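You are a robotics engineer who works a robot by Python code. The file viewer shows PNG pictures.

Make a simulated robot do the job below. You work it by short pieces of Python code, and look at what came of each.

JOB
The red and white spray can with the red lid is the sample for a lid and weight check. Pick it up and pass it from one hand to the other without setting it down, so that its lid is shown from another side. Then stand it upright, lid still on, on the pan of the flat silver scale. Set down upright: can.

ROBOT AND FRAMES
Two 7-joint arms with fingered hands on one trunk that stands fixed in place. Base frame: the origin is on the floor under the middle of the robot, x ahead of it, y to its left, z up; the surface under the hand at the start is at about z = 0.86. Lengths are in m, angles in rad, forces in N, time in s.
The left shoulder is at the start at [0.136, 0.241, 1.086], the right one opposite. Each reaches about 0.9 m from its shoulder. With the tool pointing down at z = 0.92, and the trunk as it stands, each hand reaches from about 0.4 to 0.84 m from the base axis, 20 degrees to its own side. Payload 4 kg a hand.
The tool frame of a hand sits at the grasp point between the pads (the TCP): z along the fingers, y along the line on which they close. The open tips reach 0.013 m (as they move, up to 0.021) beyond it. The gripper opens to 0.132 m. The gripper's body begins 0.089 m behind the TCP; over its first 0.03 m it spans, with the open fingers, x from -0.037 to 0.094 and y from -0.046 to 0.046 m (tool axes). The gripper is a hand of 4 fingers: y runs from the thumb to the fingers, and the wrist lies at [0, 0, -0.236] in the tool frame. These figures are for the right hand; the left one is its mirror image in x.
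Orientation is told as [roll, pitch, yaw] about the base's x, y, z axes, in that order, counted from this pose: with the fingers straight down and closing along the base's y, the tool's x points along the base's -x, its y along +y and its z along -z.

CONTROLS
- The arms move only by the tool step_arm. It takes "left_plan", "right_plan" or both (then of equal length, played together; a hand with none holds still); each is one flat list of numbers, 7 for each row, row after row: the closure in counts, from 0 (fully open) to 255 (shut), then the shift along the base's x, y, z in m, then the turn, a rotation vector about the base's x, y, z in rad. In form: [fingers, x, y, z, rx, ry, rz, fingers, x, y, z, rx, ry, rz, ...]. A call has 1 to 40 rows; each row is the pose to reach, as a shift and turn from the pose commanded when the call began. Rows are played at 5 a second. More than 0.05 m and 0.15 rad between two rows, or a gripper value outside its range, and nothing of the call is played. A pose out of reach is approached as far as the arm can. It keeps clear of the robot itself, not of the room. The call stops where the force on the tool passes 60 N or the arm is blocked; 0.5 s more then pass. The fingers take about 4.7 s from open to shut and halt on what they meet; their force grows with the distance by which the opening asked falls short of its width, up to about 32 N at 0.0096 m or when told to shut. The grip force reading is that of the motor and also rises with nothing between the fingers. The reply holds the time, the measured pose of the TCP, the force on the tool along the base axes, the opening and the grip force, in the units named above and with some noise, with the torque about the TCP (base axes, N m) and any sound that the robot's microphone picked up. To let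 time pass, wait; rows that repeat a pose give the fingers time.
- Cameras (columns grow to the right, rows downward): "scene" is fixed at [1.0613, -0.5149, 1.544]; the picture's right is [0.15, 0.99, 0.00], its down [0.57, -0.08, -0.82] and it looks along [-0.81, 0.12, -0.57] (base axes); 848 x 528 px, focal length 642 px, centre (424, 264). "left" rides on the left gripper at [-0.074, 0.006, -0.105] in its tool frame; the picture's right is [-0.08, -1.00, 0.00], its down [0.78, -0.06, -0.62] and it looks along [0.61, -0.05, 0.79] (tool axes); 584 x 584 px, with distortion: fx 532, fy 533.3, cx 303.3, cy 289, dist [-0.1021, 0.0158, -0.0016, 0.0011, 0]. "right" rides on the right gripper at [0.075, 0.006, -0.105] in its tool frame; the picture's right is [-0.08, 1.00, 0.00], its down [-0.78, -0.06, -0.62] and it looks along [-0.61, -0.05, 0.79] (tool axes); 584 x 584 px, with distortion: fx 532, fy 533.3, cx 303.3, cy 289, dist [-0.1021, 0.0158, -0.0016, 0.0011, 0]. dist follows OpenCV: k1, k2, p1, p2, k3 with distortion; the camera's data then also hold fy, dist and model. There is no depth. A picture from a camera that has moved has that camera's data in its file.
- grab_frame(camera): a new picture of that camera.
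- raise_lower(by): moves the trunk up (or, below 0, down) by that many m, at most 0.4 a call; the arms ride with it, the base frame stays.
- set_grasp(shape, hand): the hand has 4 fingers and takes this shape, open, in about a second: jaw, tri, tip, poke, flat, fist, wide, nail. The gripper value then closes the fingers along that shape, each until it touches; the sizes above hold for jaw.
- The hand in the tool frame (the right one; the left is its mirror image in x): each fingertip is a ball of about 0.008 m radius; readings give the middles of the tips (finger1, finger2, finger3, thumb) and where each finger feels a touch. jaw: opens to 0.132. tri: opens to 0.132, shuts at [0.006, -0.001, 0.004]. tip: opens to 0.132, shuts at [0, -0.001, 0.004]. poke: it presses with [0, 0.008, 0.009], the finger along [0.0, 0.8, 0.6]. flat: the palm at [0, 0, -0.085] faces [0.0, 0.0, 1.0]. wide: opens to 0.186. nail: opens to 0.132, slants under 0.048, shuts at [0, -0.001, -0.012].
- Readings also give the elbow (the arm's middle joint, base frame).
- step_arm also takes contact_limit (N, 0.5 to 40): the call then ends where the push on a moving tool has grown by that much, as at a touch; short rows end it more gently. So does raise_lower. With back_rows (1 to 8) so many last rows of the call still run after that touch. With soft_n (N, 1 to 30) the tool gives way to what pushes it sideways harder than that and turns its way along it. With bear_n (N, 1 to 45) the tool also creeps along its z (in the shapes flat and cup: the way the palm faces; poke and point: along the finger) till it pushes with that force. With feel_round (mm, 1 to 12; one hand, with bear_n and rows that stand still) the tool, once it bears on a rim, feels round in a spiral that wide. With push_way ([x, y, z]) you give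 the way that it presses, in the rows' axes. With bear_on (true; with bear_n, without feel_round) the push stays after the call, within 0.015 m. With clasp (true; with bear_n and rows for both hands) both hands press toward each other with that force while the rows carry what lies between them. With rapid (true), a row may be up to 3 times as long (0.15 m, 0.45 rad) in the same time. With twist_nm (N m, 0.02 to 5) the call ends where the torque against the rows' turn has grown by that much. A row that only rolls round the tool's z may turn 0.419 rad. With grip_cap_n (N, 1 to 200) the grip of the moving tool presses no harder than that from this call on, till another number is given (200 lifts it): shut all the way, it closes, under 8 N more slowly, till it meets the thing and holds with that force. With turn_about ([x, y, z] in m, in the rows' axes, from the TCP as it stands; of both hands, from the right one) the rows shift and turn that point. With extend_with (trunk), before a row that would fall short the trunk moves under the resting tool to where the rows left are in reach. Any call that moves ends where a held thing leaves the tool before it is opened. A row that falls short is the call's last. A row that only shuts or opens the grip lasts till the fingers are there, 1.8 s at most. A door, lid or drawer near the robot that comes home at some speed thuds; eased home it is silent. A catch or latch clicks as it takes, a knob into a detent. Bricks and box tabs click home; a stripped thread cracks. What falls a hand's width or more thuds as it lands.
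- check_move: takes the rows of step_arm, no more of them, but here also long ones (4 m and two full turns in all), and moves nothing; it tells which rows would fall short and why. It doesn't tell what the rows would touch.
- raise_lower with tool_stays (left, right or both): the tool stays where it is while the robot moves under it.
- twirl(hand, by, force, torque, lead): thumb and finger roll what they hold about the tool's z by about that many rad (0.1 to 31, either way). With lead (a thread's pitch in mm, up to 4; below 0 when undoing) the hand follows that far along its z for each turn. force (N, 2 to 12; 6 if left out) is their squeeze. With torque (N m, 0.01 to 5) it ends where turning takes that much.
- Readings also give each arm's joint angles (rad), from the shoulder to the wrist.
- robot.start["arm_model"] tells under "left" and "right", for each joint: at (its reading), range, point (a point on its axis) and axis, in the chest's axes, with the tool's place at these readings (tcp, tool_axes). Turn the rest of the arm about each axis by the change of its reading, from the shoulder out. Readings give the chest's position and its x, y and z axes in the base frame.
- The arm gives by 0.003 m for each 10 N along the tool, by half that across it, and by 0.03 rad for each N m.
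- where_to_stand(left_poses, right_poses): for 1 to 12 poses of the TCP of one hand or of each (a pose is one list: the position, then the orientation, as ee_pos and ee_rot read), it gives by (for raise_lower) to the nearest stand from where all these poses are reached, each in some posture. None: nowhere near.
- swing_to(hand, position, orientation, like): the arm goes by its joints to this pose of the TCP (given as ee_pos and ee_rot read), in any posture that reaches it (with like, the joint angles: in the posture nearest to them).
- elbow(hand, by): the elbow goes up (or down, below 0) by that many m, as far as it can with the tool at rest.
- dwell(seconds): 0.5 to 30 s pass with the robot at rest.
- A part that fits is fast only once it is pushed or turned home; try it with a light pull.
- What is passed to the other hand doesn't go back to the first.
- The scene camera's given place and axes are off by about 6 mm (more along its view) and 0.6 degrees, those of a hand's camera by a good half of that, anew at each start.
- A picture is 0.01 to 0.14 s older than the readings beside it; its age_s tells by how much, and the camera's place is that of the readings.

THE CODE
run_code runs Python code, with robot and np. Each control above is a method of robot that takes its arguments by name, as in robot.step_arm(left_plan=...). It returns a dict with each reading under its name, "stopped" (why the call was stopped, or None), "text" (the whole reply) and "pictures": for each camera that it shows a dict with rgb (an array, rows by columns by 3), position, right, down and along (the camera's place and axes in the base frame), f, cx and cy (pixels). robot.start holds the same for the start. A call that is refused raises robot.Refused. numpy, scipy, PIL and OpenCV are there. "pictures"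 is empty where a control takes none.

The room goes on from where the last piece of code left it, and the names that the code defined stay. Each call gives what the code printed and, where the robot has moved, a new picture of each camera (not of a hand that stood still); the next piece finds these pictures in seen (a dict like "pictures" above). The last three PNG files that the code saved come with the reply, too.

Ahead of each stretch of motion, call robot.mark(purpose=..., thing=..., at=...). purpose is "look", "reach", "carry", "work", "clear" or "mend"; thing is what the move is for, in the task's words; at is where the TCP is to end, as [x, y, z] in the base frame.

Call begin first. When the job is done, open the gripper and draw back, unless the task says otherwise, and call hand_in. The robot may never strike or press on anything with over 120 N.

Request:
begin()

```text
The code runs in /workdir/runs/start0.
t: 0.0
left_ee_pos: [0.4593, -0.0129, 1.1487]
left_ee_rot: [-0.001, 0.0, 0.002]
left_force: [-0.5, -0.1, -0.4]
left_ft_torque: [0.0, 0.01, 0.01]
left_grip_width: 0.1317
left_grip_force: 0.1
left_shape: jaw
left_fingertips: [[-0.0232, 0.0742, 0.0049], [0.0005, 0.0738, 0.0051], [0.023, 0.074, 0.0048], [0.0, -0.0766, 0.0039]]
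left_joint angles: [2.695, 0.227, 1.525, 1.58, 2.335, 1.691, -0.188]
left_elbow: [0.3797, 0.289, 1.3285]
right_ee_pos: [0.3246, -0.4889, 1.1402]
right_ee_rot: [0.0, 0.001, 0.002]
right_force: [-0.3, -0.1, -0.5]
right_ft_torque: [0.0, -0.02, 0.01]
right_grip_width: 0.1319
right_grip_force: 0.1
right_shape: jaw
right_fingertips: [[0.0234, 0.0744, 0.0045], [0.0, 0.0734, 0.0053], [-0.0237, 0.0741, 0.0052], [-0.0002, -0.0753, 0.0038]]
right_joint angles: [2.908, -0.293, -1.571, 1.932, -2.566, 1.513, -0.037]
right_elbow: [0.3212, -0.172, 1.3707]
trunk travel left (down, up): [-0.104, 0.247]
chest position: [0.1173, -0.0009, 1.0931]
chest axes: [[0.9418, 0.0, -0.3361], [0.0, 1.0, 0.0], [0.3361, 0.0, 0.9418]]
at 0 s; pictures: scene, right, left
```

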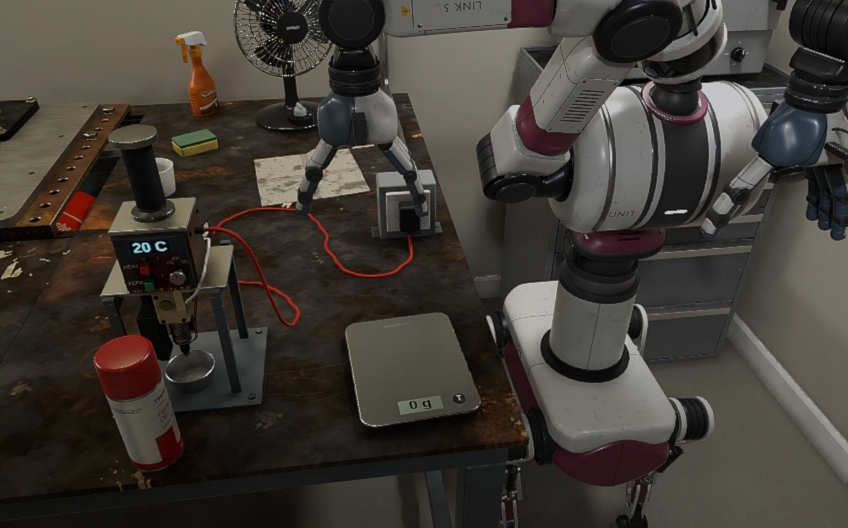

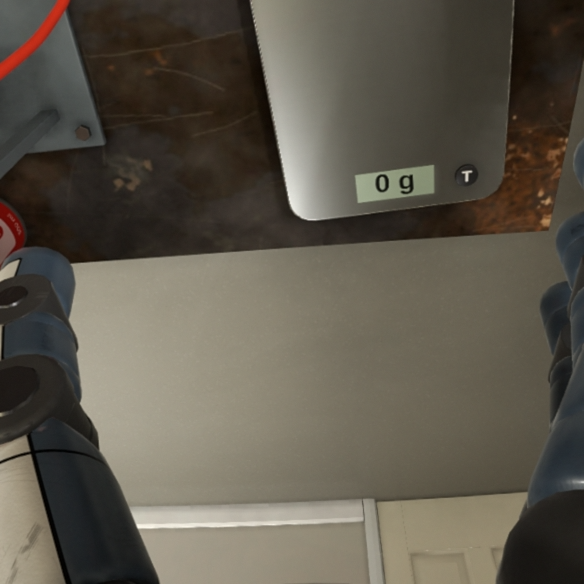

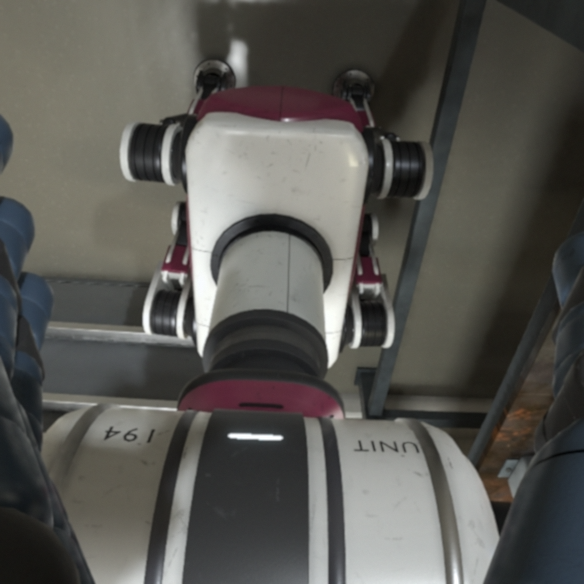

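```python
s=robot.start
print(s.keys())
for k,v in s['pictures'].items():
    print(k,{a:b for a,b in v.items() if a!='rgb'})
import json
print(s['arm_model'])
print(s['text'])
from PIL import Image
im=Image.fromarray(s['pictures']['scene']['rgb'])
im.resize((1696,1056),Image.LANCZOS).save('a.png')
im.crop((60,300,260,500)).resize((1000,1000),Image.LANCZOS).save('b.png')
im.crop((320,280,520,460)).resize((1000,900),Image.LANCZOS).save('c.png')
```

```text
dict_keys(['stopped', 'text', 't', 'left_ee_pos', 'left_ee_rot', 'left_force', 'left_ft_torque', 'left_grip_width', 'left_grip_force', 'left_shape', 'left_fingertips', 'left_joint angles', 'left_elbow', 'right_ee_pos', 'right_ee_rot', 'right_force', 'right_ft_torque', 'right_grip_width', 'right_grip_force', 'right_shape', 'right_fingertips', 'right_joint angles', 'right_elbow', 'trunk travel left (down, up)', 'chest position', 'chest axes', 'pictures', 'arm_model'])
scene {'position': array([ 1.0613, -0.5149,  1.544 ]), 'right': array([0.147 , 0.9891, 0.    ]), 'down': array([ 0.5666, -0.0842, -0.8197]), 'along': array([-0.8108,  0.1205, -0.5728]), 'f': 642.1, 'cx': 424.0, 'cy': 264.0, 'age_s': 0.025}
right {'position': array([ 0.2505, -0.4831,  1.2447]), 'right': array([ 7.570e-02,  9.971e-01, -3.000e-04]), 'down': array([ 0.7853, -0.0594,  0.6163]), 'along': array([ 0.6145, -0.0469, -0.7875]), 'f': 532.0, 'cx': 303.3, 'cy': 289.0, 'fy': 533.3, 'dist': array([-0.1021,  0.0158, -0.0016,  0.0011,  0.    ]), 'model': 'radial', 'age_s': 0.036}
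left {'position': array([ 0.5358, -0.0097,  1.2532]), 'right': array([ 7.750e-02, -9.969e-01,  3.000e-04]), 'down': array([-0.7845, -0.0608,  0.6171]), 'along': array([-0.6153, -0.0481, -0.7869]), 'f': 532.0, 'cx': 303.3, 'cy': 289.0, 'fy': 533.3, 'dist': array([-0.1021,  0.0158, -0.0016,  0.0011,  0.    ]), 'model': 'radial', 'age_s': 0.055}
{'left': {'at': [2.69444, 0.22777, 1.52472, 1.57882, 2.3349, 1.69192, -0.18884], 'range': [[-1.15192, 2.96706], [-0.40143, 2.56563], [-2.56563, 2.56563], [0.03491, 2.51327], [-2.86234, 2.86234], [-2.00713, 2.00713], [-3.00197, 3.00197]], 'point': [[0.02, 0.1702, 0.0], [0.02, 0.2412, 0.0], [0.0634, 0.2644, 0.0904], [0.1688, 0.289, 0.3071], [0.1954, 0.1968, 0.3517], [0.2246, -0.0132, 0.3897], [0.2431, -0.0132, 0.3379]], 'axis': [[0.0, -1.0, 0.0], [-0.9017, 0.0, 0.4324], [-0.4212, -0.2257, -0.8784], [0.8962, 0.0449, -0.4413], [-0.1357, 0.9749, -0.1763], [0.925, 0.1884, 0.33], [-0.336, -0.0003, 0.9419]], 'slides': [False, False, False, False, False, False, False], 'tcp': [0.304, -0.0131, 0.1671], 'tool_axes': [[-0.9419, -0.0007, -0.336], [-0.0007, 1.0, 0.0001], [0.336, 0.0003, -0.9419]]}, 'right': {'at': [2.90824, -0.29391, -1.5708, 1.9326, -2.56581, 1.51355, -0.03613], 'range': [[-1.15192, 2.96706], [-0.40143, 2.56563], [-2.56563, 2.56563], [0.03491, 2.51327], [-2.86234, 2.86234], [-2.00713, 2.00713], [-3.00197, 3.00197]], 'point': [[0.02, -0.1702, 0.0], [0.02, -0.2412, 0.0], [0.0428, -0.2114, 0.0959], [0.098, -0.1709, 0.3281], [0.1034, -0.2741, 0.351], [0.1001, -0.489, 0.3368], [0.1185, -0.489, 0.2849]], 'axis': [[0.0, -1.0, 0.0], [0.9729, 0.0, -0.2313], [0.2214, 0.2897, 0.9312], [0.9729, 0.0, -0.2313], [-0.0157, -0.9977, -0.066], [0.9417, -0.0369, 0.3345], [0.3347, -0.0003, -0.9423]], 'slides': [False, False, False, False, False, False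, False], 'tcp': [0.1792, -0.4891, 0.1141], 'tool_axes': [[-0.9423, 0.0007, -0.3347], [0.0008, 1.0, -0.0001], [0.3347, -0.0003, -0.9423]]}}
t: 0.0
left_ee_pos: [0.4593, -0.0129, 1.1487]
left_ee_rot: [-0.001, 0.0, 0.002]
left_force: [-0.5, -0.1, -0.4]
left_ft_torque: [0.0, 0.01, 0.01]
left_grip_width: 0.1317
left_grip_force: 0.1
left_shape: jaw
left_fingertips: [[-0.0232, 0.0742, 0.0049], [0.0005, 0.0738, 0.0051], [0.023, 0.074, 0.0048], [0.0, -0.0766, 0.0039]]
left_joint angles: [2.695, 0.227, 1.525, 1.58, 2.335, 1.691, -0.188]
left_elbow: [0.3797, 0.289, 1.3285]
right_ee_pos: [0.3246, -0.4889, 1.1402]
right_ee_rot: [0.0, 0.001, 0.002]
right_force: [-0.3, -0.1, -0.5]
right_ft_torque: [0.0, -0.02, 0.01]
right_grip_width: 0.1319
right_grip_force: 0.1
right_shape: jaw
right_fingertips: [[0.0234, 0.0744, 0.0045], [0.0, 0.0734, 0.0053], [-0.0237, 0.0741, 0.0052], [-0.0002, -0.0753, 0.0038]]
right_joint angles: [2.908, -0.293, -1.571, 1.932, -2.566, 1.513, -0.037]
right_elbow: [0.3212, -0.172, 1.3707]
trunk travel left (down, up): [-0.104, 0.247]
chest position: [0.1173, -0.0009, 1.0931]
chest axes: [[0.9418, 0.0, -0.3361], [0.0, 1.0, 0.0], [0.3361, 0.0, 0.9418]]
at 0 s; pictures: a.png, b.png, c.png
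```

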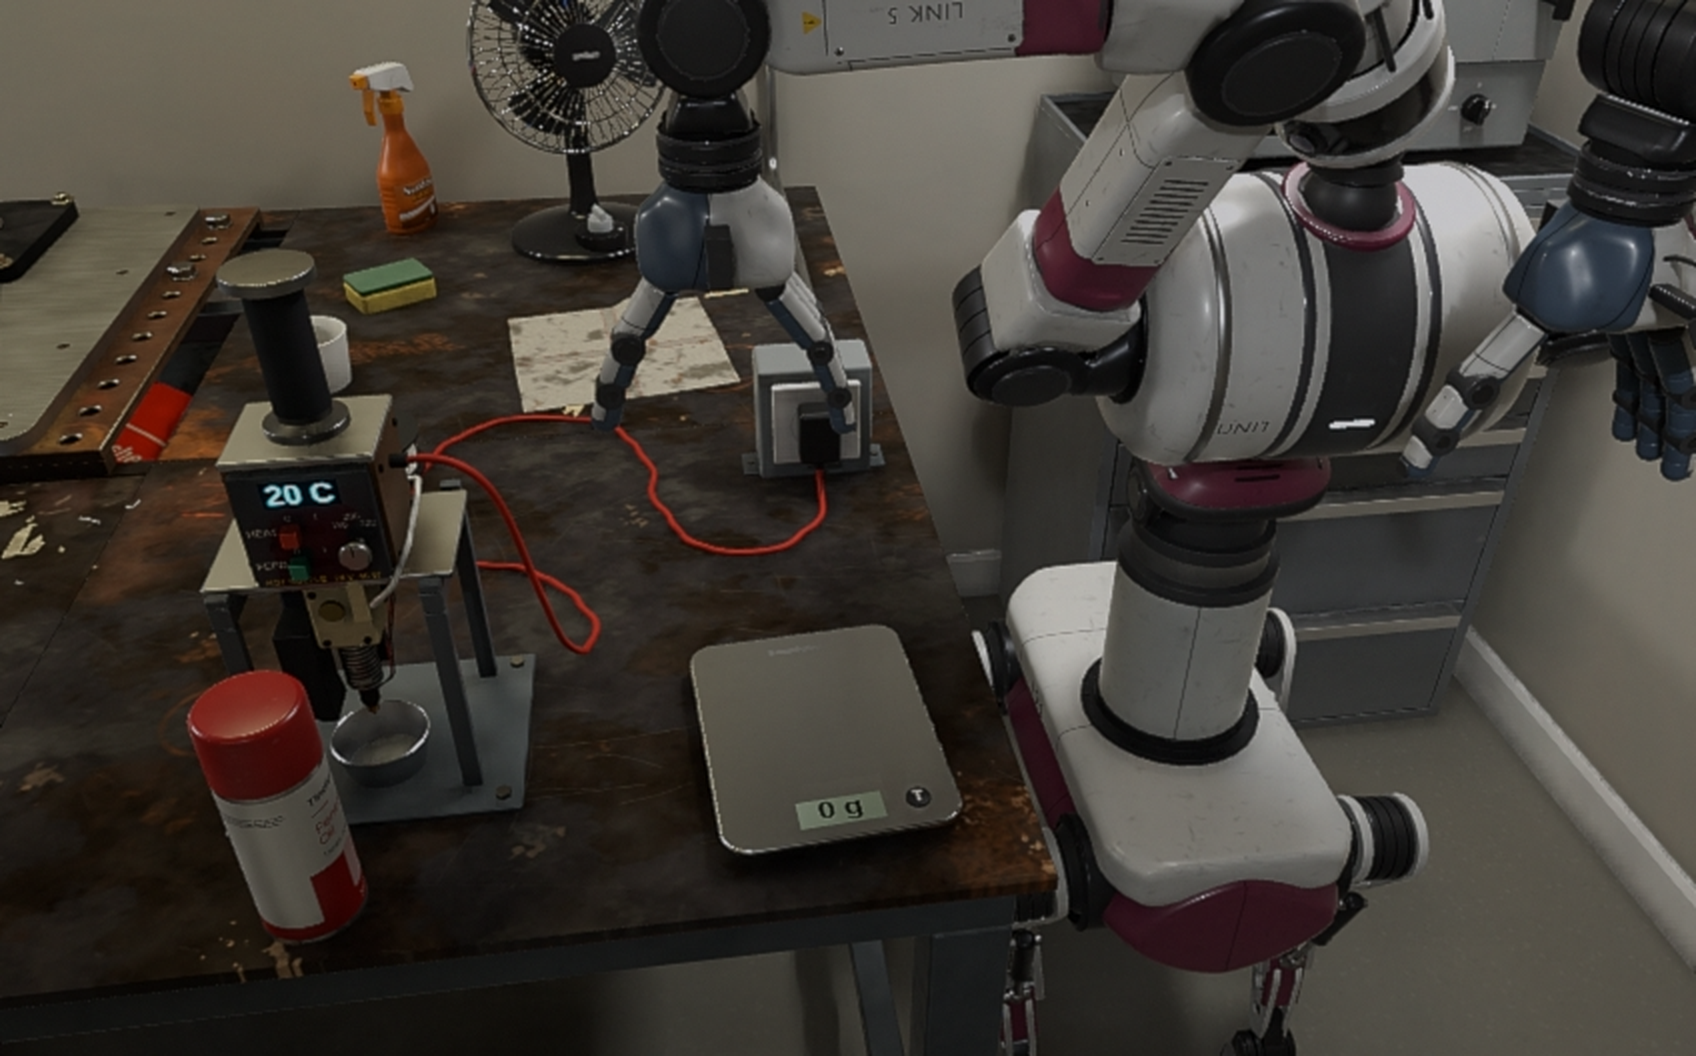

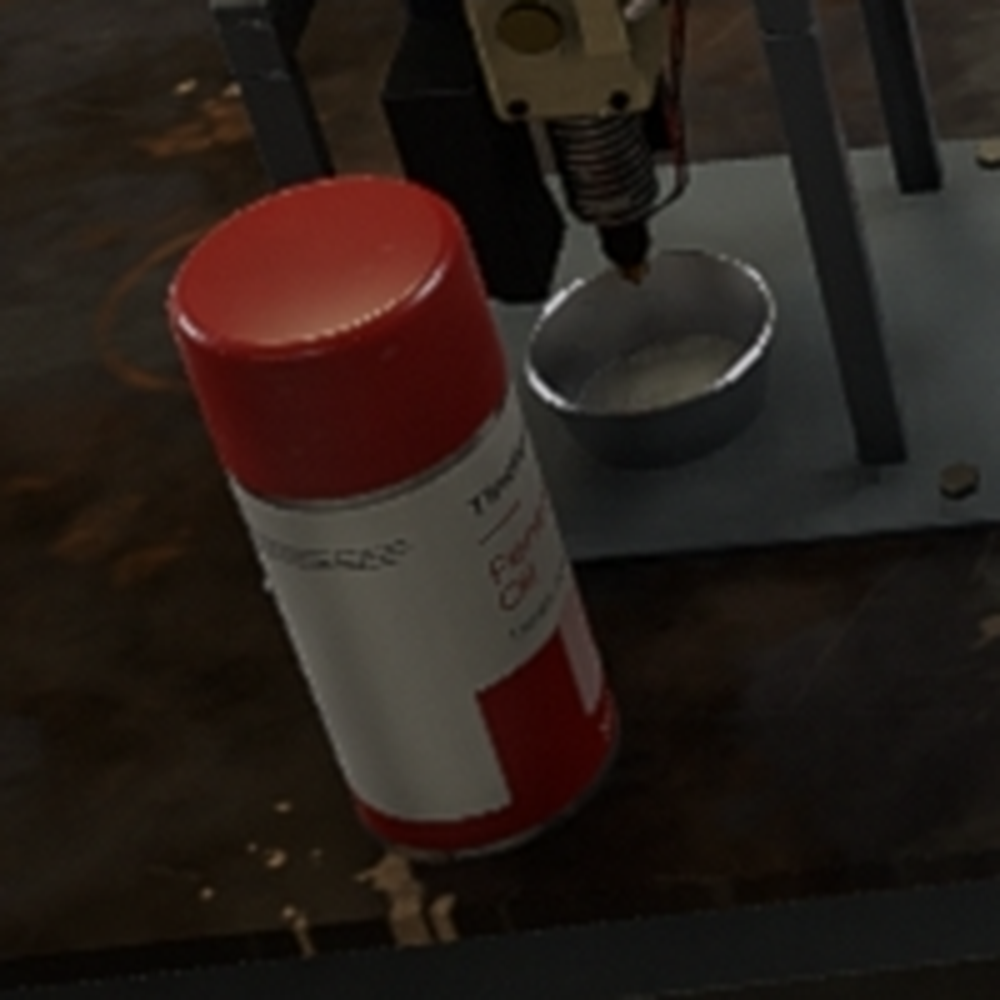

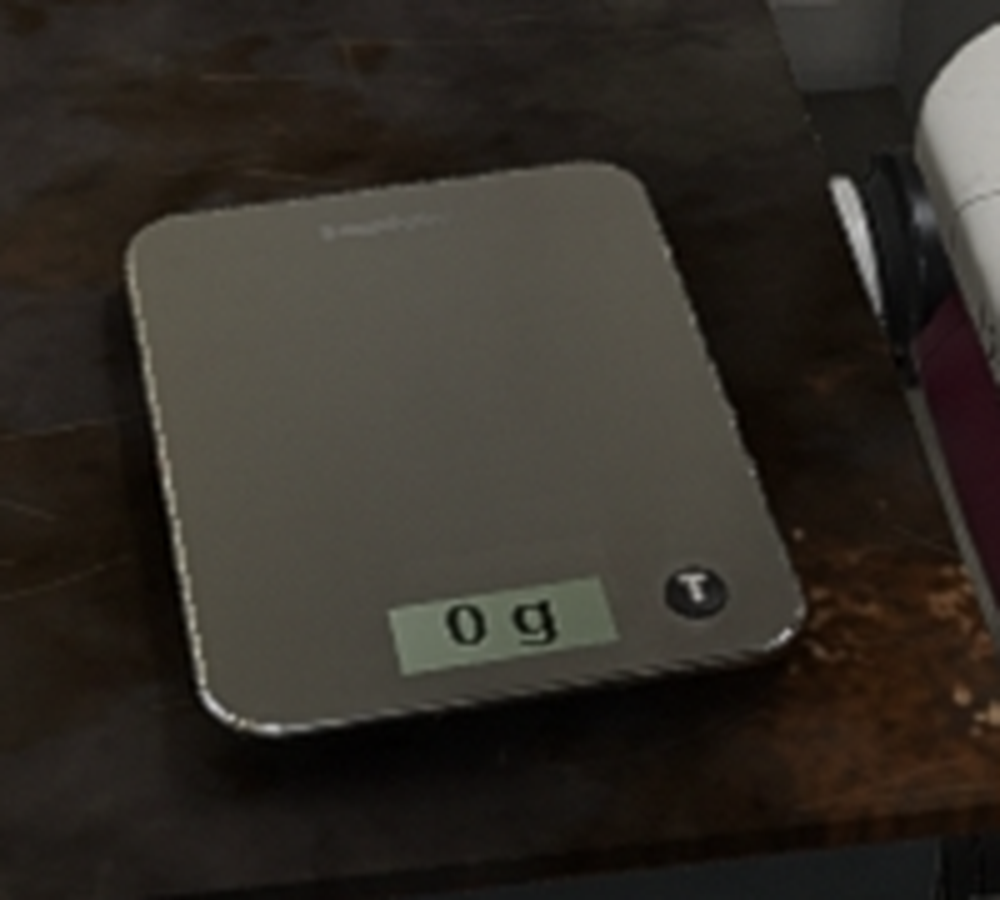

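```python
import cv2
from scipy.spatial.transform import Rotation as Rot
def ray(c,u,v):
    if 'dist' in c:
        K=np.array([[c['f'],0,c['cx']],[0,c['fy'],c['cy']],[0,0,1]])
        x,y=cv2.undistortPoints(np.array([[[u,v]]],float),K,np.array(c['dist']))[0,0]
    else:
        x=(u-c['cx'])/c['f'];y=(v-c['cy'])/c['f']
    d=np.array(c['along'])+x*np.array(c['right'])+y*np.array(c['down'])
    return np.array(c['position']),d/np.linalg.norm(d)
def onz(c,u,v,z):
    p,d=ray(c,u,v);return p+d*(z-p[2])/d[2]
def tri(*rs):
    A=np.zeros((3,3));b=np.zeros(3)
    for p,d in rs:
        M=np.eye(3)-np.outer(d,d);A+=M;b+=M@p
    x=np.linalg.solve(A,b)
    return x,[np.linalg.norm(np.cross(x-p,d)) for p,d in rs]
def proj(c,P):
    P=np.atleast_2d(P)-np.array(c['position'])
    q=np.c_[P@c['right'],P@c['down'],P@c['along']]
    if 'dist' in c:
        K=np.array([[c['f'],0,c['cx']],[0,c['fy'],c['cy']],[0,0,1]])
        return cv2.projectPoints(q,np.zeros(3),np.zeros(3),K,np.array(c['dist']))[0][:,0]
    return np.c_[c['cx']+c['f']*q[:,0]/q[:,2],c['cy']+c['f']*q[:,1]/q[:,2]]
np.set_printoptions(precision=4,suppress=True,linewidth=160)
S=s['pictures']['scene'];R_=s['pictures']['right']
for n,a,b in [('T',(459.2,398.6),(466.5,175)),('d1',(397.8,401.6),(355,175)),('d2',(439.8,395.4),(434,165)),('d3',(444,407.6),(434,194)),('d4',(400.6,415),(358,203)),('bolt',(251.6,396),(83,132)),('plate',(261.5,403.5),(105,144))]:
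    print(n,tri(ray(S,*a),ray(R_,*b)))
for z in (0.86,):
    print('table corner',onz(S,528,442,z),onz(S,0,497,z),onz(S,408,94,z))
    print('can base',onz(S,157,450,z))
    print('edges R',onz(R_,75,263,z),onz(R_,550,231,z))
for p in [(345,326),(447,311),(483,410),(363,430)]:
    print(onz(S,*p,0.878))
Image.fromarray(R_['rgb']).resize((1168,1168),Image.LANCZOS).save('a.png')
```

```text
T (array([ 0.4413, -0.3717,  0.8693]), [np.float64(0.000900882935472078), np.float64(0.0009008829354721607)])
d1 (array([ 0.4351, -0.4582,  0.87  ]), [np.float64(0.0008003692119730131), np.float64(0.000800369211972981)])
d2 (array([ 0.4312, -0.3977,  0.8692]), [np.float64(0.000931179200337801), np.float64(0.0009311792003378267)])
d3 (array([ 0.4557, -0.3961,  0.8703]), [np.float64(0.0007744347271813489), np.float64(0.0007744347271813536)])
d4 (array([ 0.4598, -0.4567,  0.8698]), [np.float64(0.0012649247639370013), np.float64(0.0012649247639370759)])
bolt (array([ 0.3863, -0.6631,  0.8614]), [np.float64(0.001333435904711263), np.float64(0.0013334359047113284)])
plate (array([ 0.399 , -0.6496,  0.8576]), [np.float64(0.0006505947629418702), np.float64(0.000650594762941657)])
table corner [ 0.5227 -0.2949  0.86  ] [ 0.5093 -0.9576  0.86  ] [-0.7929 -0.2878  0.86  ]
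can base [ 0.4638 -0.781   0.86  ]
edges R [ 0.5057 -0.7093  0.86  ] [ 0.5037 -0.2889  0.86  ]
[ 0.2704 -0.5244  0.878 ]
[ 0.2572 -0.3573  0.878 ]
[ 0.4749 -0.3463  0.878 ]
[ 0.4856 -0.5109  0.878 ]
at 0 s; pictures: a.png
```

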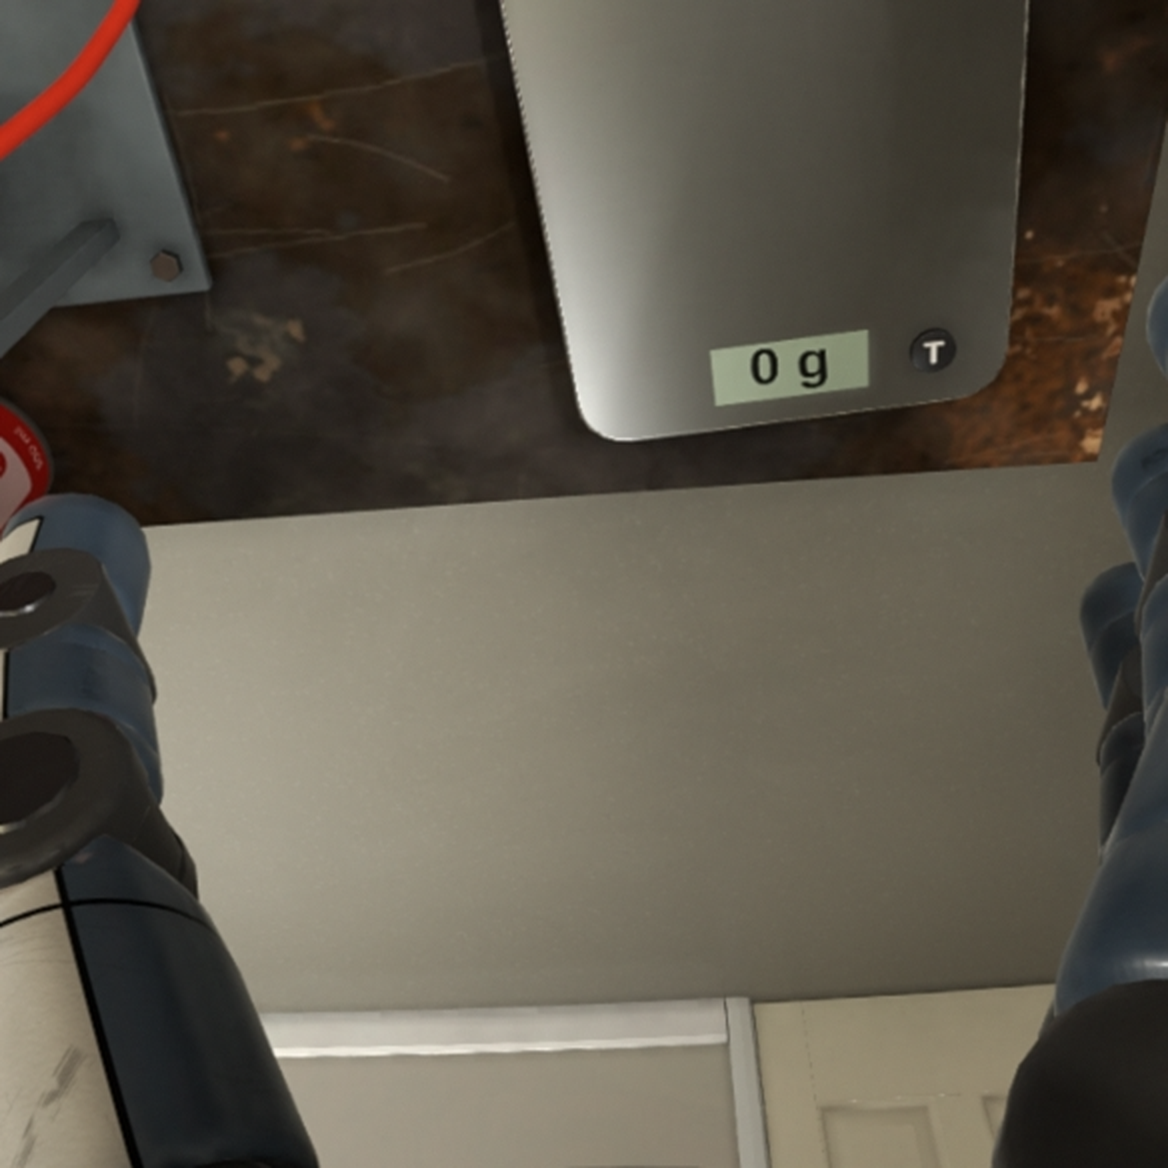

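```python
from scipy.optimize import least_squares
from scipy.spatial import ConvexHull
def circ(x,y,z,r,n=120):
    t=np.linspace(0,2*np.pi,n);return np.c_[x+r*np.cos(t),y+r*np.sin(t),np.full(n,z)]
def cv(p): return np.array(p,float)/5+[60,300]-0.5
def dpoly(P,pts):
    out=[]
    for q in pts:
        a=P[:-1];b=P[1:];t=np.clip(((q-a)*(b-a)).sum(1)/(((b-a)**2).sum(1)+1e-12),0,1)
        out.append(np.linalg.norm(a+t[:,None]*(b-a)-q,axis=1).min())
    return out
bot=cv([(380,843),(440,862),(520,846),(590,795),(620,735)])
seam=cv([(240,490),(300,508),(380,497),(450,462),(500,412)])
side=cv([(232,480),(290,640),(350,790),(520,400),(570,570),(612,700),(180,340),(480,265)])
top=cv([(200,243),(260,198),(350,174),(420,184)])
for z0 in (0.853,0.857,0.86):
    def res(p):
        x,y,r,h1,h2=p
        B=proj(S,circ(x,y,z0,r));M=proj(S,circ(x,y,z0+h1,r));T=proj(S,circ(x,y,z0+h2,r-0.003))
        A=np.r_[B,proj(S,circ(x,y,z0+h2,r))];H=A[ConvexHull(A).vertices];H=np.r_[H,H[:1]]
        return np.r_[dpoly(B,bot),dpoly(M,seam),dpoly(T,top),dpoly(H,side)]
    f=least_squares(res,[0.464,-0.781,0.033,0.125,0.175]);print(z0,f.x,np.abs(f.fun).max())
    x,y,r=f.x[:3]
    for q in [(0,199),(15,211),(26,232)]:
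        P=onz(R_,*q,z0);print('   ',P,np.hypot(P[0]-x,P[1]-y))
for n,p,z in [('plate fr',(261.5,403.5),.858),('plate br',(267,328),.858),('leg fr',(236,392),.86),('leg br',(244,338),.86),('cord',(293,325),.86),('socket',(380,238),.86),('socket',(440,232),.86)]:
    print(n,onz(S,*p,z))
for z in (1.0,1.02,1.04,1.06): print(z,onz(S,216,290,z),onz(S,108,299,z))
for z in (1.1,1.12,1.14,1.16): print(z,onz(S,109,232,z),onz(S,188,227,z),onz(S,153,211,z))
for z in (1.2,1.22,1.24,1.26): print(z,onz(S,133,135,z))
im.crop((80,100,330,420)).resize((1000,1280),Image.LANCZOS).save('a.png')
```

```text
0.853 [ 0.4596 -0.7821  0.0328  0.1299  0.1782] 1.4317838168742727
    [ 0.4398 -0.7577  0.853 ] 0.03137969093959473
    [ 0.4524 -0.7489  0.853 ] 0.03392416973277113
    [ 0.4739 -0.7473  0.853 ] 0.03761130428647437
0.857 [ 0.4631 -0.7805  0.0326  0.1291  0.1772] 1.4317716872823945
    [ 0.4378 -0.7549  0.857 ] 0.0359385707497611
    [ 0.4503 -0.7462  0.857 ] 0.03661378645669344
    [ 0.4716 -0.7446  0.857 ] 0.03693559719651735
0.86 [ 0.4657 -0.7794  0.0325  0.1286  0.1764] 1.4318775632292056
    [ 0.4364 -0.7528  0.86  ] 0.03952586091244248
    [ 0.4488 -0.7442  0.86  ] 0.039050937176168206
    [ 0.4699 -0.7426  0.86  ] 0.03703795414391086
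plate fr [ 0.399  -0.6502  0.858 ]
plate br [ 0.233  -0.6509  0.858 ]
leg fr [ 0.3729 -0.6876  0.86  ]
leg br [ 0.2549 -0.6856  0.86  ]
cord [ 0.234  -0.6088  0.86  ]
socket [-0.0083 -0.4437  0.86  ]
socket [-0.0129 -0.3229  0.86  ]
1.0 [ 0.3113 -0.6974  1.    ] [ 0.3105 -0.8416  1.    ]
1.02 [ 0.3389 -0.6907  1.02  ] [ 0.3381 -0.8296  1.02  ]
1.04 [ 0.3664 -0.684   1.04  ] [ 0.3657 -0.8176  1.04  ]
1.06 [ 0.394  -0.6773  1.06  ] [ 0.3933 -0.8056  1.06  ]
1.1 [ 0.3008 -0.8158  1.1   ] [ 0.3031 -0.7161  1.1   ] [ 0.253  -0.7698  1.1   ]
1.12 [ 0.335  -0.8023  1.12  ] [ 0.3373 -0.7071  1.12  ] [ 0.2894 -0.7583  1.12  ]
1.14 [ 0.3693 -0.7887  1.14  ] [ 0.3714 -0.698   1.14  ] [ 0.3258 -0.7468  1.14  ]
1.16 [ 0.4036 -0.7752  1.16  ] [ 0.4056 -0.6889  1.16  ] [ 0.3622 -0.7354  1.16  ]
1.2 [ 0.2258 -0.7769  1.2   ]
1.22 [ 0.2744 -0.7617  1.22  ]
1.24 [ 0.3229 -0.7464  1.24  ]
1.26 [ 0.3715 -0.7312  1.26  ]
at 0 s; pictures: a.png
```

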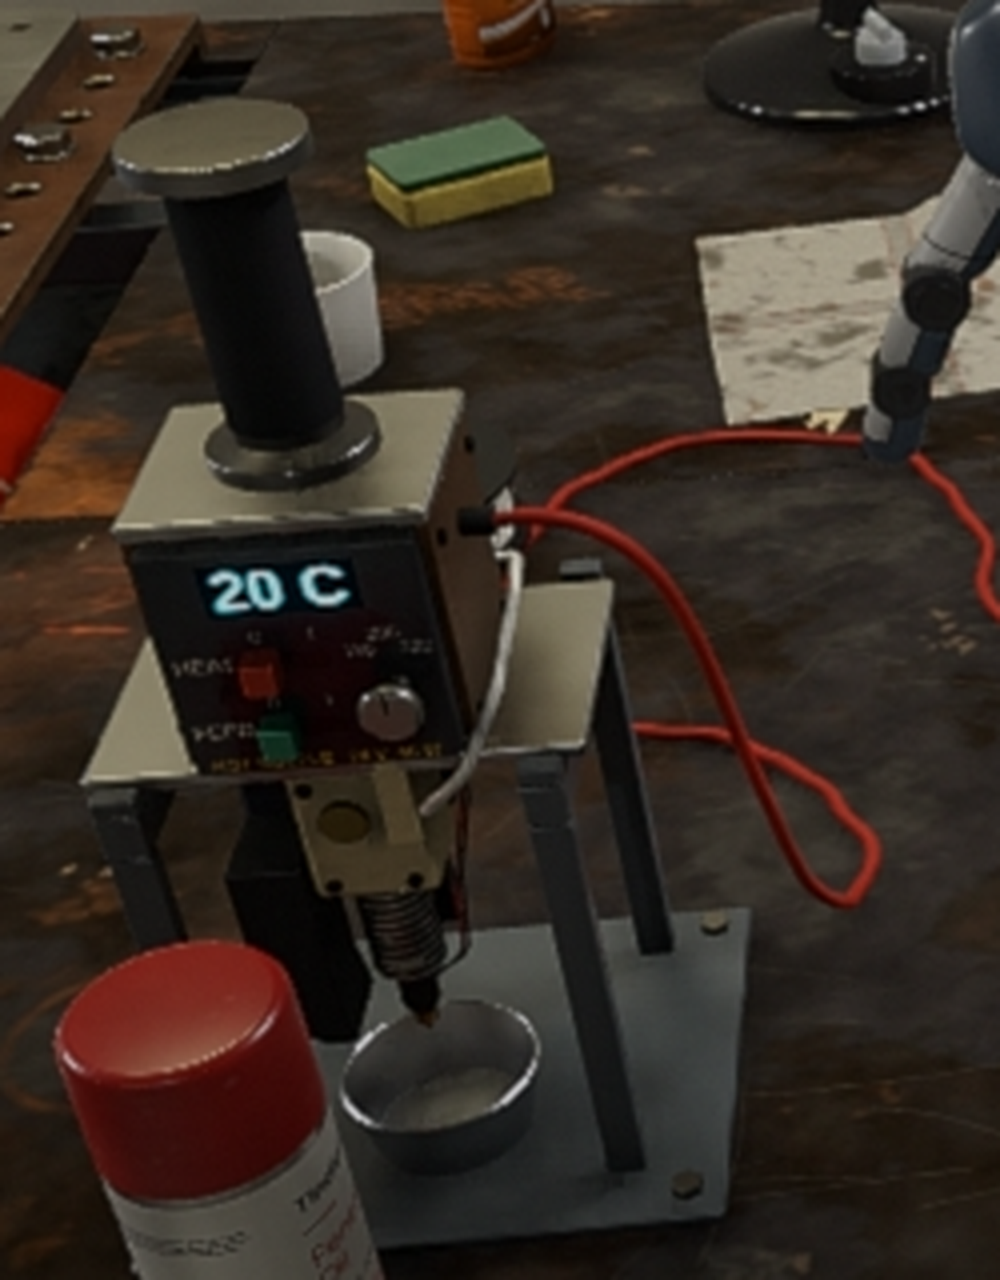

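```python
R0=np.diag([-1.,1,-1])
def Rof(rpy): return Rot.from_euler('xyz',rpy).as_matrix()@R0
def rpyof(R): return Rot.from_matrix(R@R0.T).as_euler('xyz')
def side_R(hand,az,pitch=0):
    a=np.radians(az);p=np.radians(pitch)
    z=np.array([np.cos(a)*np.cos(p),np.sin(a)*np.cos(p),-np.sin(p)])
    up=np.array([0,0,1.]);up=up-z*(up@z);up/=np.linalg.norm(up)
    x=up if hand=='right' else -up
    return np.c_[x,np.cross(z,x),z]
AM=s['arm_model'];CP=np.array(s['chest position']);CA=np.array(s['chest axes']).T
def fk(hand,q,CP=CP,CA=CA):
    m=AM[hand];R=np.eye(3);t=np.zeros(3);pts=[]
    for i in range(7):
        p=np.array(m['point'][i]);a=np.array(m['axis'][i]);a=a/np.linalg.norm(a)
        pts.append(R@p+t)
        Ri=Rot.from_rotvec(a*(q[i]-m['at'][i])).as_matrix()
        t=t+R@(p-Ri@p);R=R@Ri
    return CP+CA@(R@np.array(m['tcp'])+t),CA@R@np.array(m['tool_axes']).T,np.array(pts)@CA.T+CP
for h in ('left','right'): print(fk(h,s[h+'_joint angles']))
def row(g,p,R,p0,Rs): return [g,*(np.array(p)-p0),*Rot.from_matrix(R@Rs.T).as_rotvec()]
p0=np.array(s['right_ee_pos']);Rs=Rof(s['right_ee_rot'])
can=np.array([0.461,-0.781,0.854])
Rg=side_R('right',-103);G=can+[0,0,0.095]
rows=row(70,G-0.11*Rg[:,2],Rg,p0,Rs)+row(70,G,Rg,p0,Rs)+row(70,G+[0.03,0.02,0.06],Rg,p0,Rs)+row(70,[0.68,-0.55,1.08],side_R('right',-35),p0,Rs)+row(70,[0.63,-0.25,1.1],side_R('right',30),p0,Rs)
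r=robot.check_move(right_plan=[float(v) for v in rows]);print(r)
p0l=np.array(s['left_ee_pos']);Rsl=Rof(s['left_ee_rot'])
Rl=side_R('left',-60);H=np.array([0.63,-0.25,1.05])
rows=row(70,H-0.11*Rl[:,2],Rl,p0l,Rsl)+row(70,H,Rl,p0l,Rsl)+row(70,[0.5,-0.36,0.98],side_R('left',-80),p0l,Rsl)+row(70,[0.36,-0.44,0.915],side_R('left',-95),p0l,Rsl)
r=robot.check_move(left_plan=[float(v) for v in rows]);print(r)
```

```text
(array([ 0.4593, -0.0144,  1.1482]), array([[-1.    ,  0.0001,  0.0005],
       [ 0.0001,  1.    ,  0.0005],
       [-0.0005,  0.0006, -1.    ]]), array([[ 0.1361,  0.1693,  1.0864],
       [ 0.1361,  0.2403,  1.0864],
       [ 0.2074,  0.2634,  1.157 ],
       [ 0.3794,  0.2878,  1.3258],
       [ 0.4193,  0.1955,  1.3587],
       [ 0.4592, -0.0146,  1.3845],
       [ 0.4592, -0.0145,  1.3295]]))
(array([ 0.3243, -0.4904,  1.1403]), array([[-1.    ,  0.0002, -0.0019],
       [ 0.0001,  1.    , -0.0007],
       [ 0.0019, -0.0007, -0.9999]]), array([[ 0.1361, -0.1711,  1.0864],
       [ 0.1361, -0.2421,  1.0864],
       [ 0.1899, -0.2124,  1.169 ],
       [ 0.32  , -0.1721,  1.3692],
       [ 0.3327, -0.2753,  1.3889],
       [ 0.3248, -0.4902,  1.3766],
       [ 0.3246, -0.4902,  1.3216]]))
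{'stopped': None, 'text': "right hand would fall short: row 5 (row 5: the arm would meet the robot's body; short by 0.287 m and 5.061 rad; another posture of the arm reaches the last pose; with extend_with the robot looks for a place from which the rows are in reach)\nright fingertips at the last pose, as now bent (base frame): [[0.671, -0.312, 1.123], [0.671, -0.312, 1.1], [0.671, -0.312, 1.077], [0.596, -0.183, 1.1]]", 'right hand would fall short': "row 5 (row 5: the arm would meet the robot's body; short by 0.287 m and 5.061 rad; another posture of the arm reaches the last pose; with extend_with the robot looks for a place from which the rows are in reach)", 'right fingertips at the last pose, as now bent (base frame)': [[0.671, -0.312, 1.123], [0.671, -0.312, 1.1], [0.671, -0.312, 1.077], [0.596, -0.183, 1.1]], 'pictures': {}}
{'stopped': None, 'text': "left hand would fall short: row 4 (row 4: the arm would meet the robot's body; short by 0.036 m and 0.052 rad; no clear posture reaches the last pose from here; with extend_with the robot looks for a place from which the rows are in reach)\nleft fingertips at the last pose, as now bent (base frame): [[0.434, -0.452, 0.938], [0.434, -0.452, 0.915], [0.434, -0.452, 0.892], [0.285, -0.438, 0.915]]", 'left hand would fall short': "row 4 (row 4: the arm would meet the robot's body; short by 0.036 m and 0.052 rad; no clear posture reaches the last pose from here; with extend_with the robot looks for a place from which the rows are in reach)", 'left fingertips at the last pose, as now bent (base frame)': [[0.434, -0.452, 0.938], [0.434, -0.452, 0.915], [0.434, -0.452, 0.892], [0.285, -0.438, 0.915]], 'pictures': {}}
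at 0 s; pictures: scene
```

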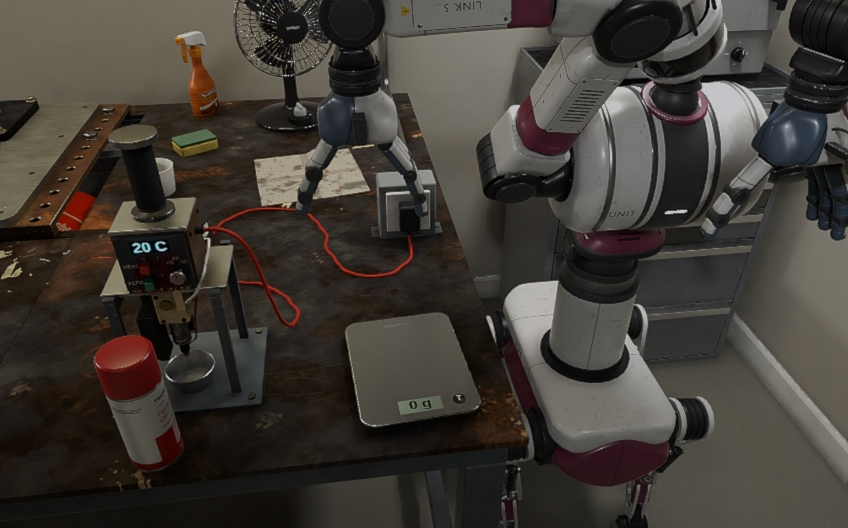

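```python
def ik(hand,p,R,q0,w=1e-3,qref=None,CP=CP,CA=CA):
    lo,hi=np.array(AM[hand]['range']).T
    q0=np.clip(q0,lo+1e-4,hi-1e-4);qr=q0 if qref is None else qref
    def res(q):
        a,b,_=fk(hand,q,CP,CA)
        return np.r_[a-p,0.3*Rot.from_matrix(b@R.T).as_rotvec(),w*(q-qr)]
    f=least_squares(res,q0,bounds=(lo,hi),max_nfev=40)
    return f.x,np.linalg.norm(f.fun[:6])
def allik(hand,p,R,n=20):
    lo,hi=np.array(AM[hand]['range']).T;rng=np.random.default_rng(0);out=[]
    for i in range(n):
        q,e=ik(hand,np.array(p),R,rng.uniform(lo,hi))
        if e<2e-3: out.append(q)
    out.sort(key=lambda q:q[0])
    for q in out: print('  ',np.round(q,2),'elbow',np.round(fk(hand,q)[2][3],2))
import time;t=time.time()
print('grasp');allik('right',G,Rg)
print('hand R');allik('right',[0.63,-0.25,1.1],side_R('right',30))
print('hand L');allik('left',H,Rl)
print('place L');allik('left',[0.36,-0.44,0.915],side_R('left',-115))
print(time.time()-t)
```

```text
grasp
   [ 0.75  1.31  2.57  1.59 -0.18  1.95  0.16] elbow [ 0.2  -0.57  1.  ]
   [ 0.75  1.31  2.57  1.59 -0.18  1.95  0.15] elbow [ 0.2  -0.57  1.  ]
   [ 0.75  1.31  2.57  1.58 -0.18  1.95  0.15] elbow [ 0.2  -0.57  1.  ]
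   [ 0.99  0.11 -2.25  1.59 -1.6   0.86 -0.65] elbow [ 0.36 -0.3   0.83]
   [ 1.16  0.   -2.05  1.59 -1.82  0.65 -0.61] elbow [ 0.39 -0.27  0.86]
   [1.34 1.41 1.83 1.59 0.03 1.96 0.33] elbow [ 0.21 -0.58  1.05]
   [ 1.4  -0.09 -1.76  1.59  0.82 -0.4   2.81] elbow [ 0.44 -0.24  0.92]
   [ 1.42 -0.09 -1.74  1.59  0.77 -0.39  2.85] elbow [ 0.44 -0.24  0.93]
   [1.68 1.41 1.44 1.59 0.11 1.96 0.39] elbow [ 0.22 -0.58  1.06]
   [ 1.92 -0.02 -1.15  1.59 -1.03 -0.48 -2.06] elbow [ 0.48 -0.26  1.08]
   [ 2.08  0.06 -0.96  1.58  1.81  0.66  1.22] elbow [ 0.48 -0.29  1.13]
   [2.51 1.24 0.36 1.59 0.46 1.88 0.67] elbow [ 0.25 -0.56  1.13]
   [ 2.53  0.66 -0.31  1.59 -2.05 -1.43 -2.03] elbow [ 0.37 -0.46  1.22]
   [2.59 1.1  0.13 1.59 0.63 1.8  0.81] elbow [ 0.28 -0.55  1.16]
hand R
   [-1.15  1.64 -1.6   2.34  0.13  0.31 -0.1 ] elbow [ 0.19 -0.58  1.09]
   [ 1.01 -0.17 -2.57  2.34  0.8   1.75 -2.08] elbow [ 0.37 -0.2   0.84]
   [ 1.01  1.45  2.57  2.34  0.4   0.34 -0.42] elbow [ 0.19 -0.58  1.06]
   [ 1.02  1.45  2.57  2.34  0.4   0.34 -0.43] elbow [ 0.19 -0.58  1.06]
   [ 1.05 -0.22 -2.53  2.34  0.77  1.79 -2.13] elbow [ 0.38 -0.18  0.84]
   [ 1.33  1.48  2.22  2.33 -2.86 -0.32  2.87] elbow [ 0.19 -0.58  1.07]
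   [ 1.6   1.5   1.95  2.34  0.21  0.32 -0.19] elbow [ 0.19 -0.58  1.08]
   [ 2.06  1.5   1.46  2.34  0.11  0.31 -0.08] elbow [ 0.19 -0.58  1.09]
   [2.53 1.49 0.98 2.34 0.   0.31 0.05] elbow [ 0.19 -0.58  1.1 ]
   [ 2.74  1.47  0.76  2.34 -0.07  0.31  0.14] elbow [ 0.19 -0.58  1.11]
   [ 2.88 -0.21 -0.61  2.34 -0.82  1.72  2.16] elbow [ 0.35 -0.19  1.35]
   [ 2.97  1.43  0.51  2.34 -0.2   0.32  0.29] elbow [ 0.19 -0.58  1.13]
hand L
   [ 1.1  -0.14  2.37  1.74  0.5   0.74 -1.51] elbow [0.38 0.17 0.86]
   [ 1.39  0.08  2.03  1.74  0.34  0.57 -0.92] elbow [0.44 0.24 0.93]
   [ 1.44  0.1   1.98  1.74 -2.85 -0.55  2.33] elbow [0.45 0.25 0.94]
   [ 1.57  0.14  1.84  1.74  0.17  0.52 -0.54] elbow [0.46 0.26 0.98]
   [ 2.1   0.14  1.27  1.74  2.79 -0.58 -2.57] elbow [0.48 0.26 1.14]
   [ 2.1   0.13  1.26  1.74 -0.36  0.58  0.58] elbow [0.48 0.26 1.14]
   [ 2.38 -0.    0.96  1.74 -0.5   0.72  1.08] elbow [0.45 0.21 1.22]
   [ 2.48 -0.09  0.84  1.74 -0.52  0.79  1.26] elbow [0.43 0.19 1.25]
place L
   [ 1.2  -0.4   1.85  1.11  2.11  0.67 -2.91] elbow [0.37 0.08 0.89]
   [ 1.37 -0.37  1.64  1.11 -0.59 -0.54  0.02] elbow [0.4  0.09 0.93]
   [ 1.47 -0.37  1.52  1.11  2.86  0.5   2.98] elbow [0.41 0.09 0.95]
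   [ 1.47 -0.37  1.52  1.11  2.86  0.5   2.98] elbow [0.41 0.09 0.95]
   [ 1.47 -0.37  1.52  1.11  2.86  0.5   2.98] elbow [0.41 0.09 0.95]
   [ 1.57 -0.38  1.4   1.11  0.07 -0.49 -0.38] elbow [0.42 0.08 0.98]
   [ 1.66 -0.4   1.29  1.11  0.36 -0.51 -0.56] elbow [0.43 0.08 1.  ]
   [ 1.66 -0.4   1.29  1.11 -2.78  0.51  2.58] elbow [0.43 0.08 1.  ]
   [ 1.66 -0.4   1.29  1.11 -2.78  0.51  2.58] elbow [0.43 0.08 1.  ]
   [ 1.66 -0.4   1.29  1.11 -2.78  0.51  2.58] elbow [0.43 0.08 1.  ]
   [ 1.66 -0.4   1.29  1.11  0.36 -0.51 -0.56] elbow [0.43 0.08 1.  ]
2.938419818878174
at 0 s; pictures: none, as the robot has not moved
```

```python
F=lambda rows:[float(v) for v in rows]
def chk(**k):
    r=robot.check_move(**{a:F(b) for a,b in k.items()})
    return ' | '.join(l for l in r['text'].split('\n') if 'fingertips' not in l)
print([onz(S,*p,0.870) for p in [(343.5,325.5),(447,310.5),(484,409),(363.5,429)]])
Rl=side_R('left',-85);H=np.array([0.68,-0.14,1.0])
for az in (-100,-108,-116,-125,-135):
  for pit in (0,10):
    rows=row(70,H-0.11*Rl[:,2],Rl,p0l,Rsl)+row(70,H,Rl,p0l,Rsl)+row(70,[0.5,-0.33,0.98],side_R('left',(az-85)/2,pit),p0l,Rsl)+row(70,[0.36,-0.433,0.96],side_R('left',az,pit),p0l,Rsl)+row(70,[0.36,-0.433,0.91],side_R('left',az,pit),p0l,Rsl)
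    Rr=side_R('left',az,pit)
    rows+=row(70,np.array([0.36,-0.433,0.92])-0.1*Rr[:,2],Rr,p0l,Rsl)
    print(az,pit,chk(left_plan=rows))
def best(hand,p,R,q0):
    from scipy.optimize import minimize
    lo,hi=np.array(AM[hand]['range']).T
    def eq(x):
        a,b,_=fk(hand,x[:7]);return np.r_[a-p,0.3*Rot.from_matrix(b@R.T).as_rotvec()]
    q,e=ik(hand,np.array(p),R,np.array(q0))
    f=minimize(lambda x:-x[7],np.r_[q,0],constraints=[{'type':'eq','fun':eq},{'type':'ineq','fun':lambda x:np.r_[x[:7]-lo-x[7],hi-x[:7]-x[7]]}],method='SLSQP')
    return f.x[:7],f.x[7],f.success
for P in ([0.70,-0.1],[0.70,-0.2],[0.75,-0.2],[0.70,0.0]):
  for z in (0.98,1.1,1.2):
    for az in (-15,0,15):
        q,m,ok=best('right',np.r_[P,z],side_R('right',az),[2.6,0,-0.2,1.8,-2.6,-1.1,-1.7])
        print(P,z,az,round(m,2),ok,np.round(q,2),np.round(fk('right',q)[2][3],2))
```

```text
[array([ 0.2593, -0.5269,  0.87  ]), array([ 0.2462, -0.3552,  0.87  ]), array([ 0.4663, -0.3425,  0.87  ]), array([ 0.4771, -0.51  ,  0.87  ])]
-100 0 left hand would fall short: row 4, 5 (row 4: the arm would meet the robot's body; short by 0.021 m and 0.017 rad; another posture of the arm reaches the last pose; with extend_with the robot looks for a place from which the rows are in reach)
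-100 10 left hand would fall short: row 4, 5 (row 4: the arm would meet the robot's body; short by 0.034 m and 0.017 rad; another posture of the arm reaches the last pose; with extend_with the robot looks for a place from which the rows are in reach)
-108 0 left hand would fall short: row 4, 5 (row 4: the arm would meet the robot's body; short by 0.037 m and 0.035 rad; another posture of the arm reaches the last pose; with extend_with the robot looks for a place from which the rows are in reach)
-108 10 left hand would fall short: row 4, 5 (row 4: the arm would meet the robot's body; short by 0.034 m and 0.035 rad; another posture of the arm reaches the last pose; with extend_with the robot looks for a place from which the rows are in reach)
-116 0 left hand would fall short: row 4, 5, 6 (row 4: the arm would meet the robot's body; short by 0.062 m and 0.122 rad; another posture of the arm reaches the last pose; with extend_with the robot looks for a place from which the rows are in reach)
-116 10 left hand would fall short: row 4, 5, 6 (row 4: the arm would meet the robot's body; short by 0.055 m and 0.087 rad; another posture of the arm reaches the last pose; with extend_with the robot looks for a place from which the rows are in reach)
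-125 0 left hand would fall short: row 4, 5, 6 (row 4: the arm would meet the robot's body; short by 0.088 m and 0.192 rad; another posture of the arm reaches the last pose; with extend_with the robot looks for a place from which the rows are in reach)
-125 10 left hand would fall short: row 4, 5, 6 (row 4: the arm would meet the robot's body; short by 0.082 m and 0.175 rad; another posture of the arm reaches the last pose; with extend_with the robot looks for a place from which the rows are in reach)
-135 0 left hand would fall short: row 4, 5, 6 (row 4: the arm would meet the robot's body; short by 0.119 m and 0.349 rad; no clear posture reaches the last pose from here; it does with the tool turned by [0.0, 0.0, 0.262] rad about the base axes; with extend_with the robot looks for a place from which the rows are in reach)
-135 10 left hand would fall short: row 4, 5, 6 (row 4: the arm would meet the robot's body; short by 0.113 m and 0.314 rad; no clear posture reaches the last pose from here; it does with the tool turned by [-0.035, -0.035, 0.262] rad about the base axes; with extend_with the robot looks for a place from which the rows are in reach)
[0.7, -0.1] 0.98 -15 0.32 True [ 2.5  -0.08  0.6   2.01 -2.54 -1.67 -2.06] [ 0.43 -0.2   1.25]
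[0.7, -0.1] 0.98 0 0.12 True [ 2.66 -0.28  0.29  2.13 -2.74 -1.44 -1.66] [ 0.4  -0.14  1.29]
[0.7, -0.1] 0.98 15 -0.17 True [ 2.67 -0.57 -0.08  2.18 -3.03 -1.43 -1.14] [ 0.37 -0.06  1.26]
[0.7, -0.1] 1.1 -15 0.33 True [ 2.64  0.17  0.86  2.06 -2.53 -1.64 -2.41] [ 0.41 -0.28  1.3 ]
[0.7, -0.1] 1.1 0 0.12 True [ 2.85  0.14  0.58  2.19 -2.74 -1.33 -2.14] [ 0.36 -0.27  1.35]
[0.7, -0.1] 1.1 15 -0.23 True [ 1.85  0.81  1.69  2.23 -3.1  -1.16 -3.24] [ 0.4  -0.47  1.07]
[0.7, -0.1] 1.2 -15 0.28 True [ 2.69  0.32  1.09  2.   -2.48 -1.61 -2.73] [ 0.38 -0.32  1.31]
[0.7, -0.1] 1.2 0 0.22 True [ 2.75  0.49  1.02  2.13 -2.64 -1.32 -2.72] [ 0.36 -0.38  1.31]
[0.7, -0.1] 1.2 15 0.06 True [ 2.56  0.75  1.2   2.17 -2.8  -1.04 -2.94] [ 0.36 -0.46  1.24]
[0.7, -0.2] 0.98 -15 0.25 True [ 2.64 -0.15  0.25  2.15 -2.61 -1.5  -1.71] [ 0.41 -0.18  1.29]
[0.7, -0.2] 0.98 0 -0.04 True [ 2.65 -0.44 -0.12  2.23 -2.9  -1.43 -1.22] [ 0.39 -0.1   1.27]
[0.7, -0.2] 0.98 15 -0.26 True [ 2.41 -0.67 -0.58  2.21 -3.13 -1.61 -0.76] [ 0.39 -0.04  1.2 ]
[0.7, -0.2] 1.1 -15 0.19 True [ 2.78  0.35  0.62  2.21 -2.67 -1.51 -2.32] [ 0.37 -0.34  1.32]
[0.7, -0.2] 1.1 0 -0.14 True [ 2.99  0.17  0.24  2.28 -3.   -1.21 -1.88] [ 0.32 -0.29  1.37]
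[0.7, -0.2] 1.1 15 -0.21 True [ 1.87  1.12  1.67  2.26 -3.07 -0.89 -3.21] [ 0.31 -0.54  1.08]
[0.7, -0.2] 1.2 -15 0.22 True [ 2.75  0.6   0.99  2.15 -2.6  -1.5  -2.78] [ 0.35 -0.42  1.3 ]
[0.7, -0.2] 1.2 0 0.11 True [ 2.85  0.77  0.86  2.22 -2.76 -1.15 -2.79] [ 0.31 -0.46  1.29]
[0.7, -0.2] 1.2 15 0.02 True [ 2.73  1.01  0.99  2.2  -2.84 -0.78 -2.98] [ 0.29 -0.52  1.22]
[0.75, -0.2] 0.98 -15 0.24 True [ 2.6  -0.16  0.2   1.98 -2.62 -1.36 -1.75] [ 0.42 -0.18  1.28]
[0.75, -0.2] 0.98 0 -0.05 True [ 2.59 -0.45 -0.19  2.05 -2.91 -1.29 -1.19] [ 0.4  -0.1   1.26]
[0.75, -0.2] 0.98 15 -0.26 True [ 2.34 -0.66 -0.67  2.03 -3.13 -1.48 -0.7 ] [ 0.4  -0.05  1.18]
[0.75, -0.2] 1.1 -15 0.2 True [ 2.77  0.25  0.53  2.03 -2.66 -1.35 -2.27] [ 0.38 -0.31  1.32]
[0.75, -0.2] 1.1 0 -0.15 True [ 2.91  0.15  0.24  2.11 -3.01 -1.11 -1.88] [ 0.35 -0.29  1.36]
[0.75, -0.2] 1.1 15 -0.21 True [ 1.88  1.03  1.65  2.08 -3.08 -0.79 -3.22] [ 0.34 -0.52  1.08]
[0.75, -0.2] 1.2 -15 0.24 True [ 2.73  0.53  0.92  1.97 -2.62 -1.37 -2.76] [ 0.36 -0.4   1.3 ]
[0.75, -0.2] 1.2 0 0.07 True [ 2.77  0.71  0.87  2.05 -2.79 -1.05 -2.79] [ 0.33 -0.45  1.28]
[0.75, -0.2] 1.2 15 -0.0 True [ 2.6   0.94  1.07  2.02 -2.86 -0.7  -3.  ] [ 0.32 -0.5   1.22]
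[0.7, 0.0] 0.98 -15 0.24 True [ 2.33 -0.16  0.83  1.77 -2.54 -1.77 -2.3 ] [ 0.45 -0.16  1.2 ]
[0.7, 0.0] 0.98 0 0.2 True [ 2.51 -0.2   0.62  1.95 -2.66 -1.53 -2.05] [ 0.42 -0.16  1.25]
[0.7, 0.0] 0.98 15 -0.02 True [ 2.69 -0.42  0.3   2.05 -2.89 -1.34 -1.56] [ 0.38 -0.09  1.28]
[0.7, 0.0] 1.1 -15 0.33 True [ 2.58 -0.07  0.96  1.82 -2.41 -1.68 -2.46] [ 0.41 -0.19  1.28]
[0.7, 0.0] 1.1 0 0.27 True [ 2.7   0.01  0.84  2.   -2.59 -1.43 -2.33] [ 0.39 -0.22  1.31]
[0.7, 0.0] 1.1 15 -0.02 True [ 2.98 -0.22  0.45  2.1  -2.88 -1.1  -1.73] [ 0.32 -0.15  1.36]
[0.7, 0.0] 1.2 -15 0.29 True [ 2.67  0.03  1.13  1.77 -2.36 -1.64 -2.71] [ 0.39 -0.23  1.31]
[0.7, 0.0] 1.2 0 0.29 True [ 2.68  0.22  1.13  1.94 -2.54 -1.42 -2.71] [ 0.39 -0.29  1.31]
[0.7, 0.0] 1.2 15 0.14 True [ 2.82  0.31  0.93  2.04 -2.72 -1.06 -2.53] [ 0.36 -0.32  1.34]
at 0 s; pictures: scene
```

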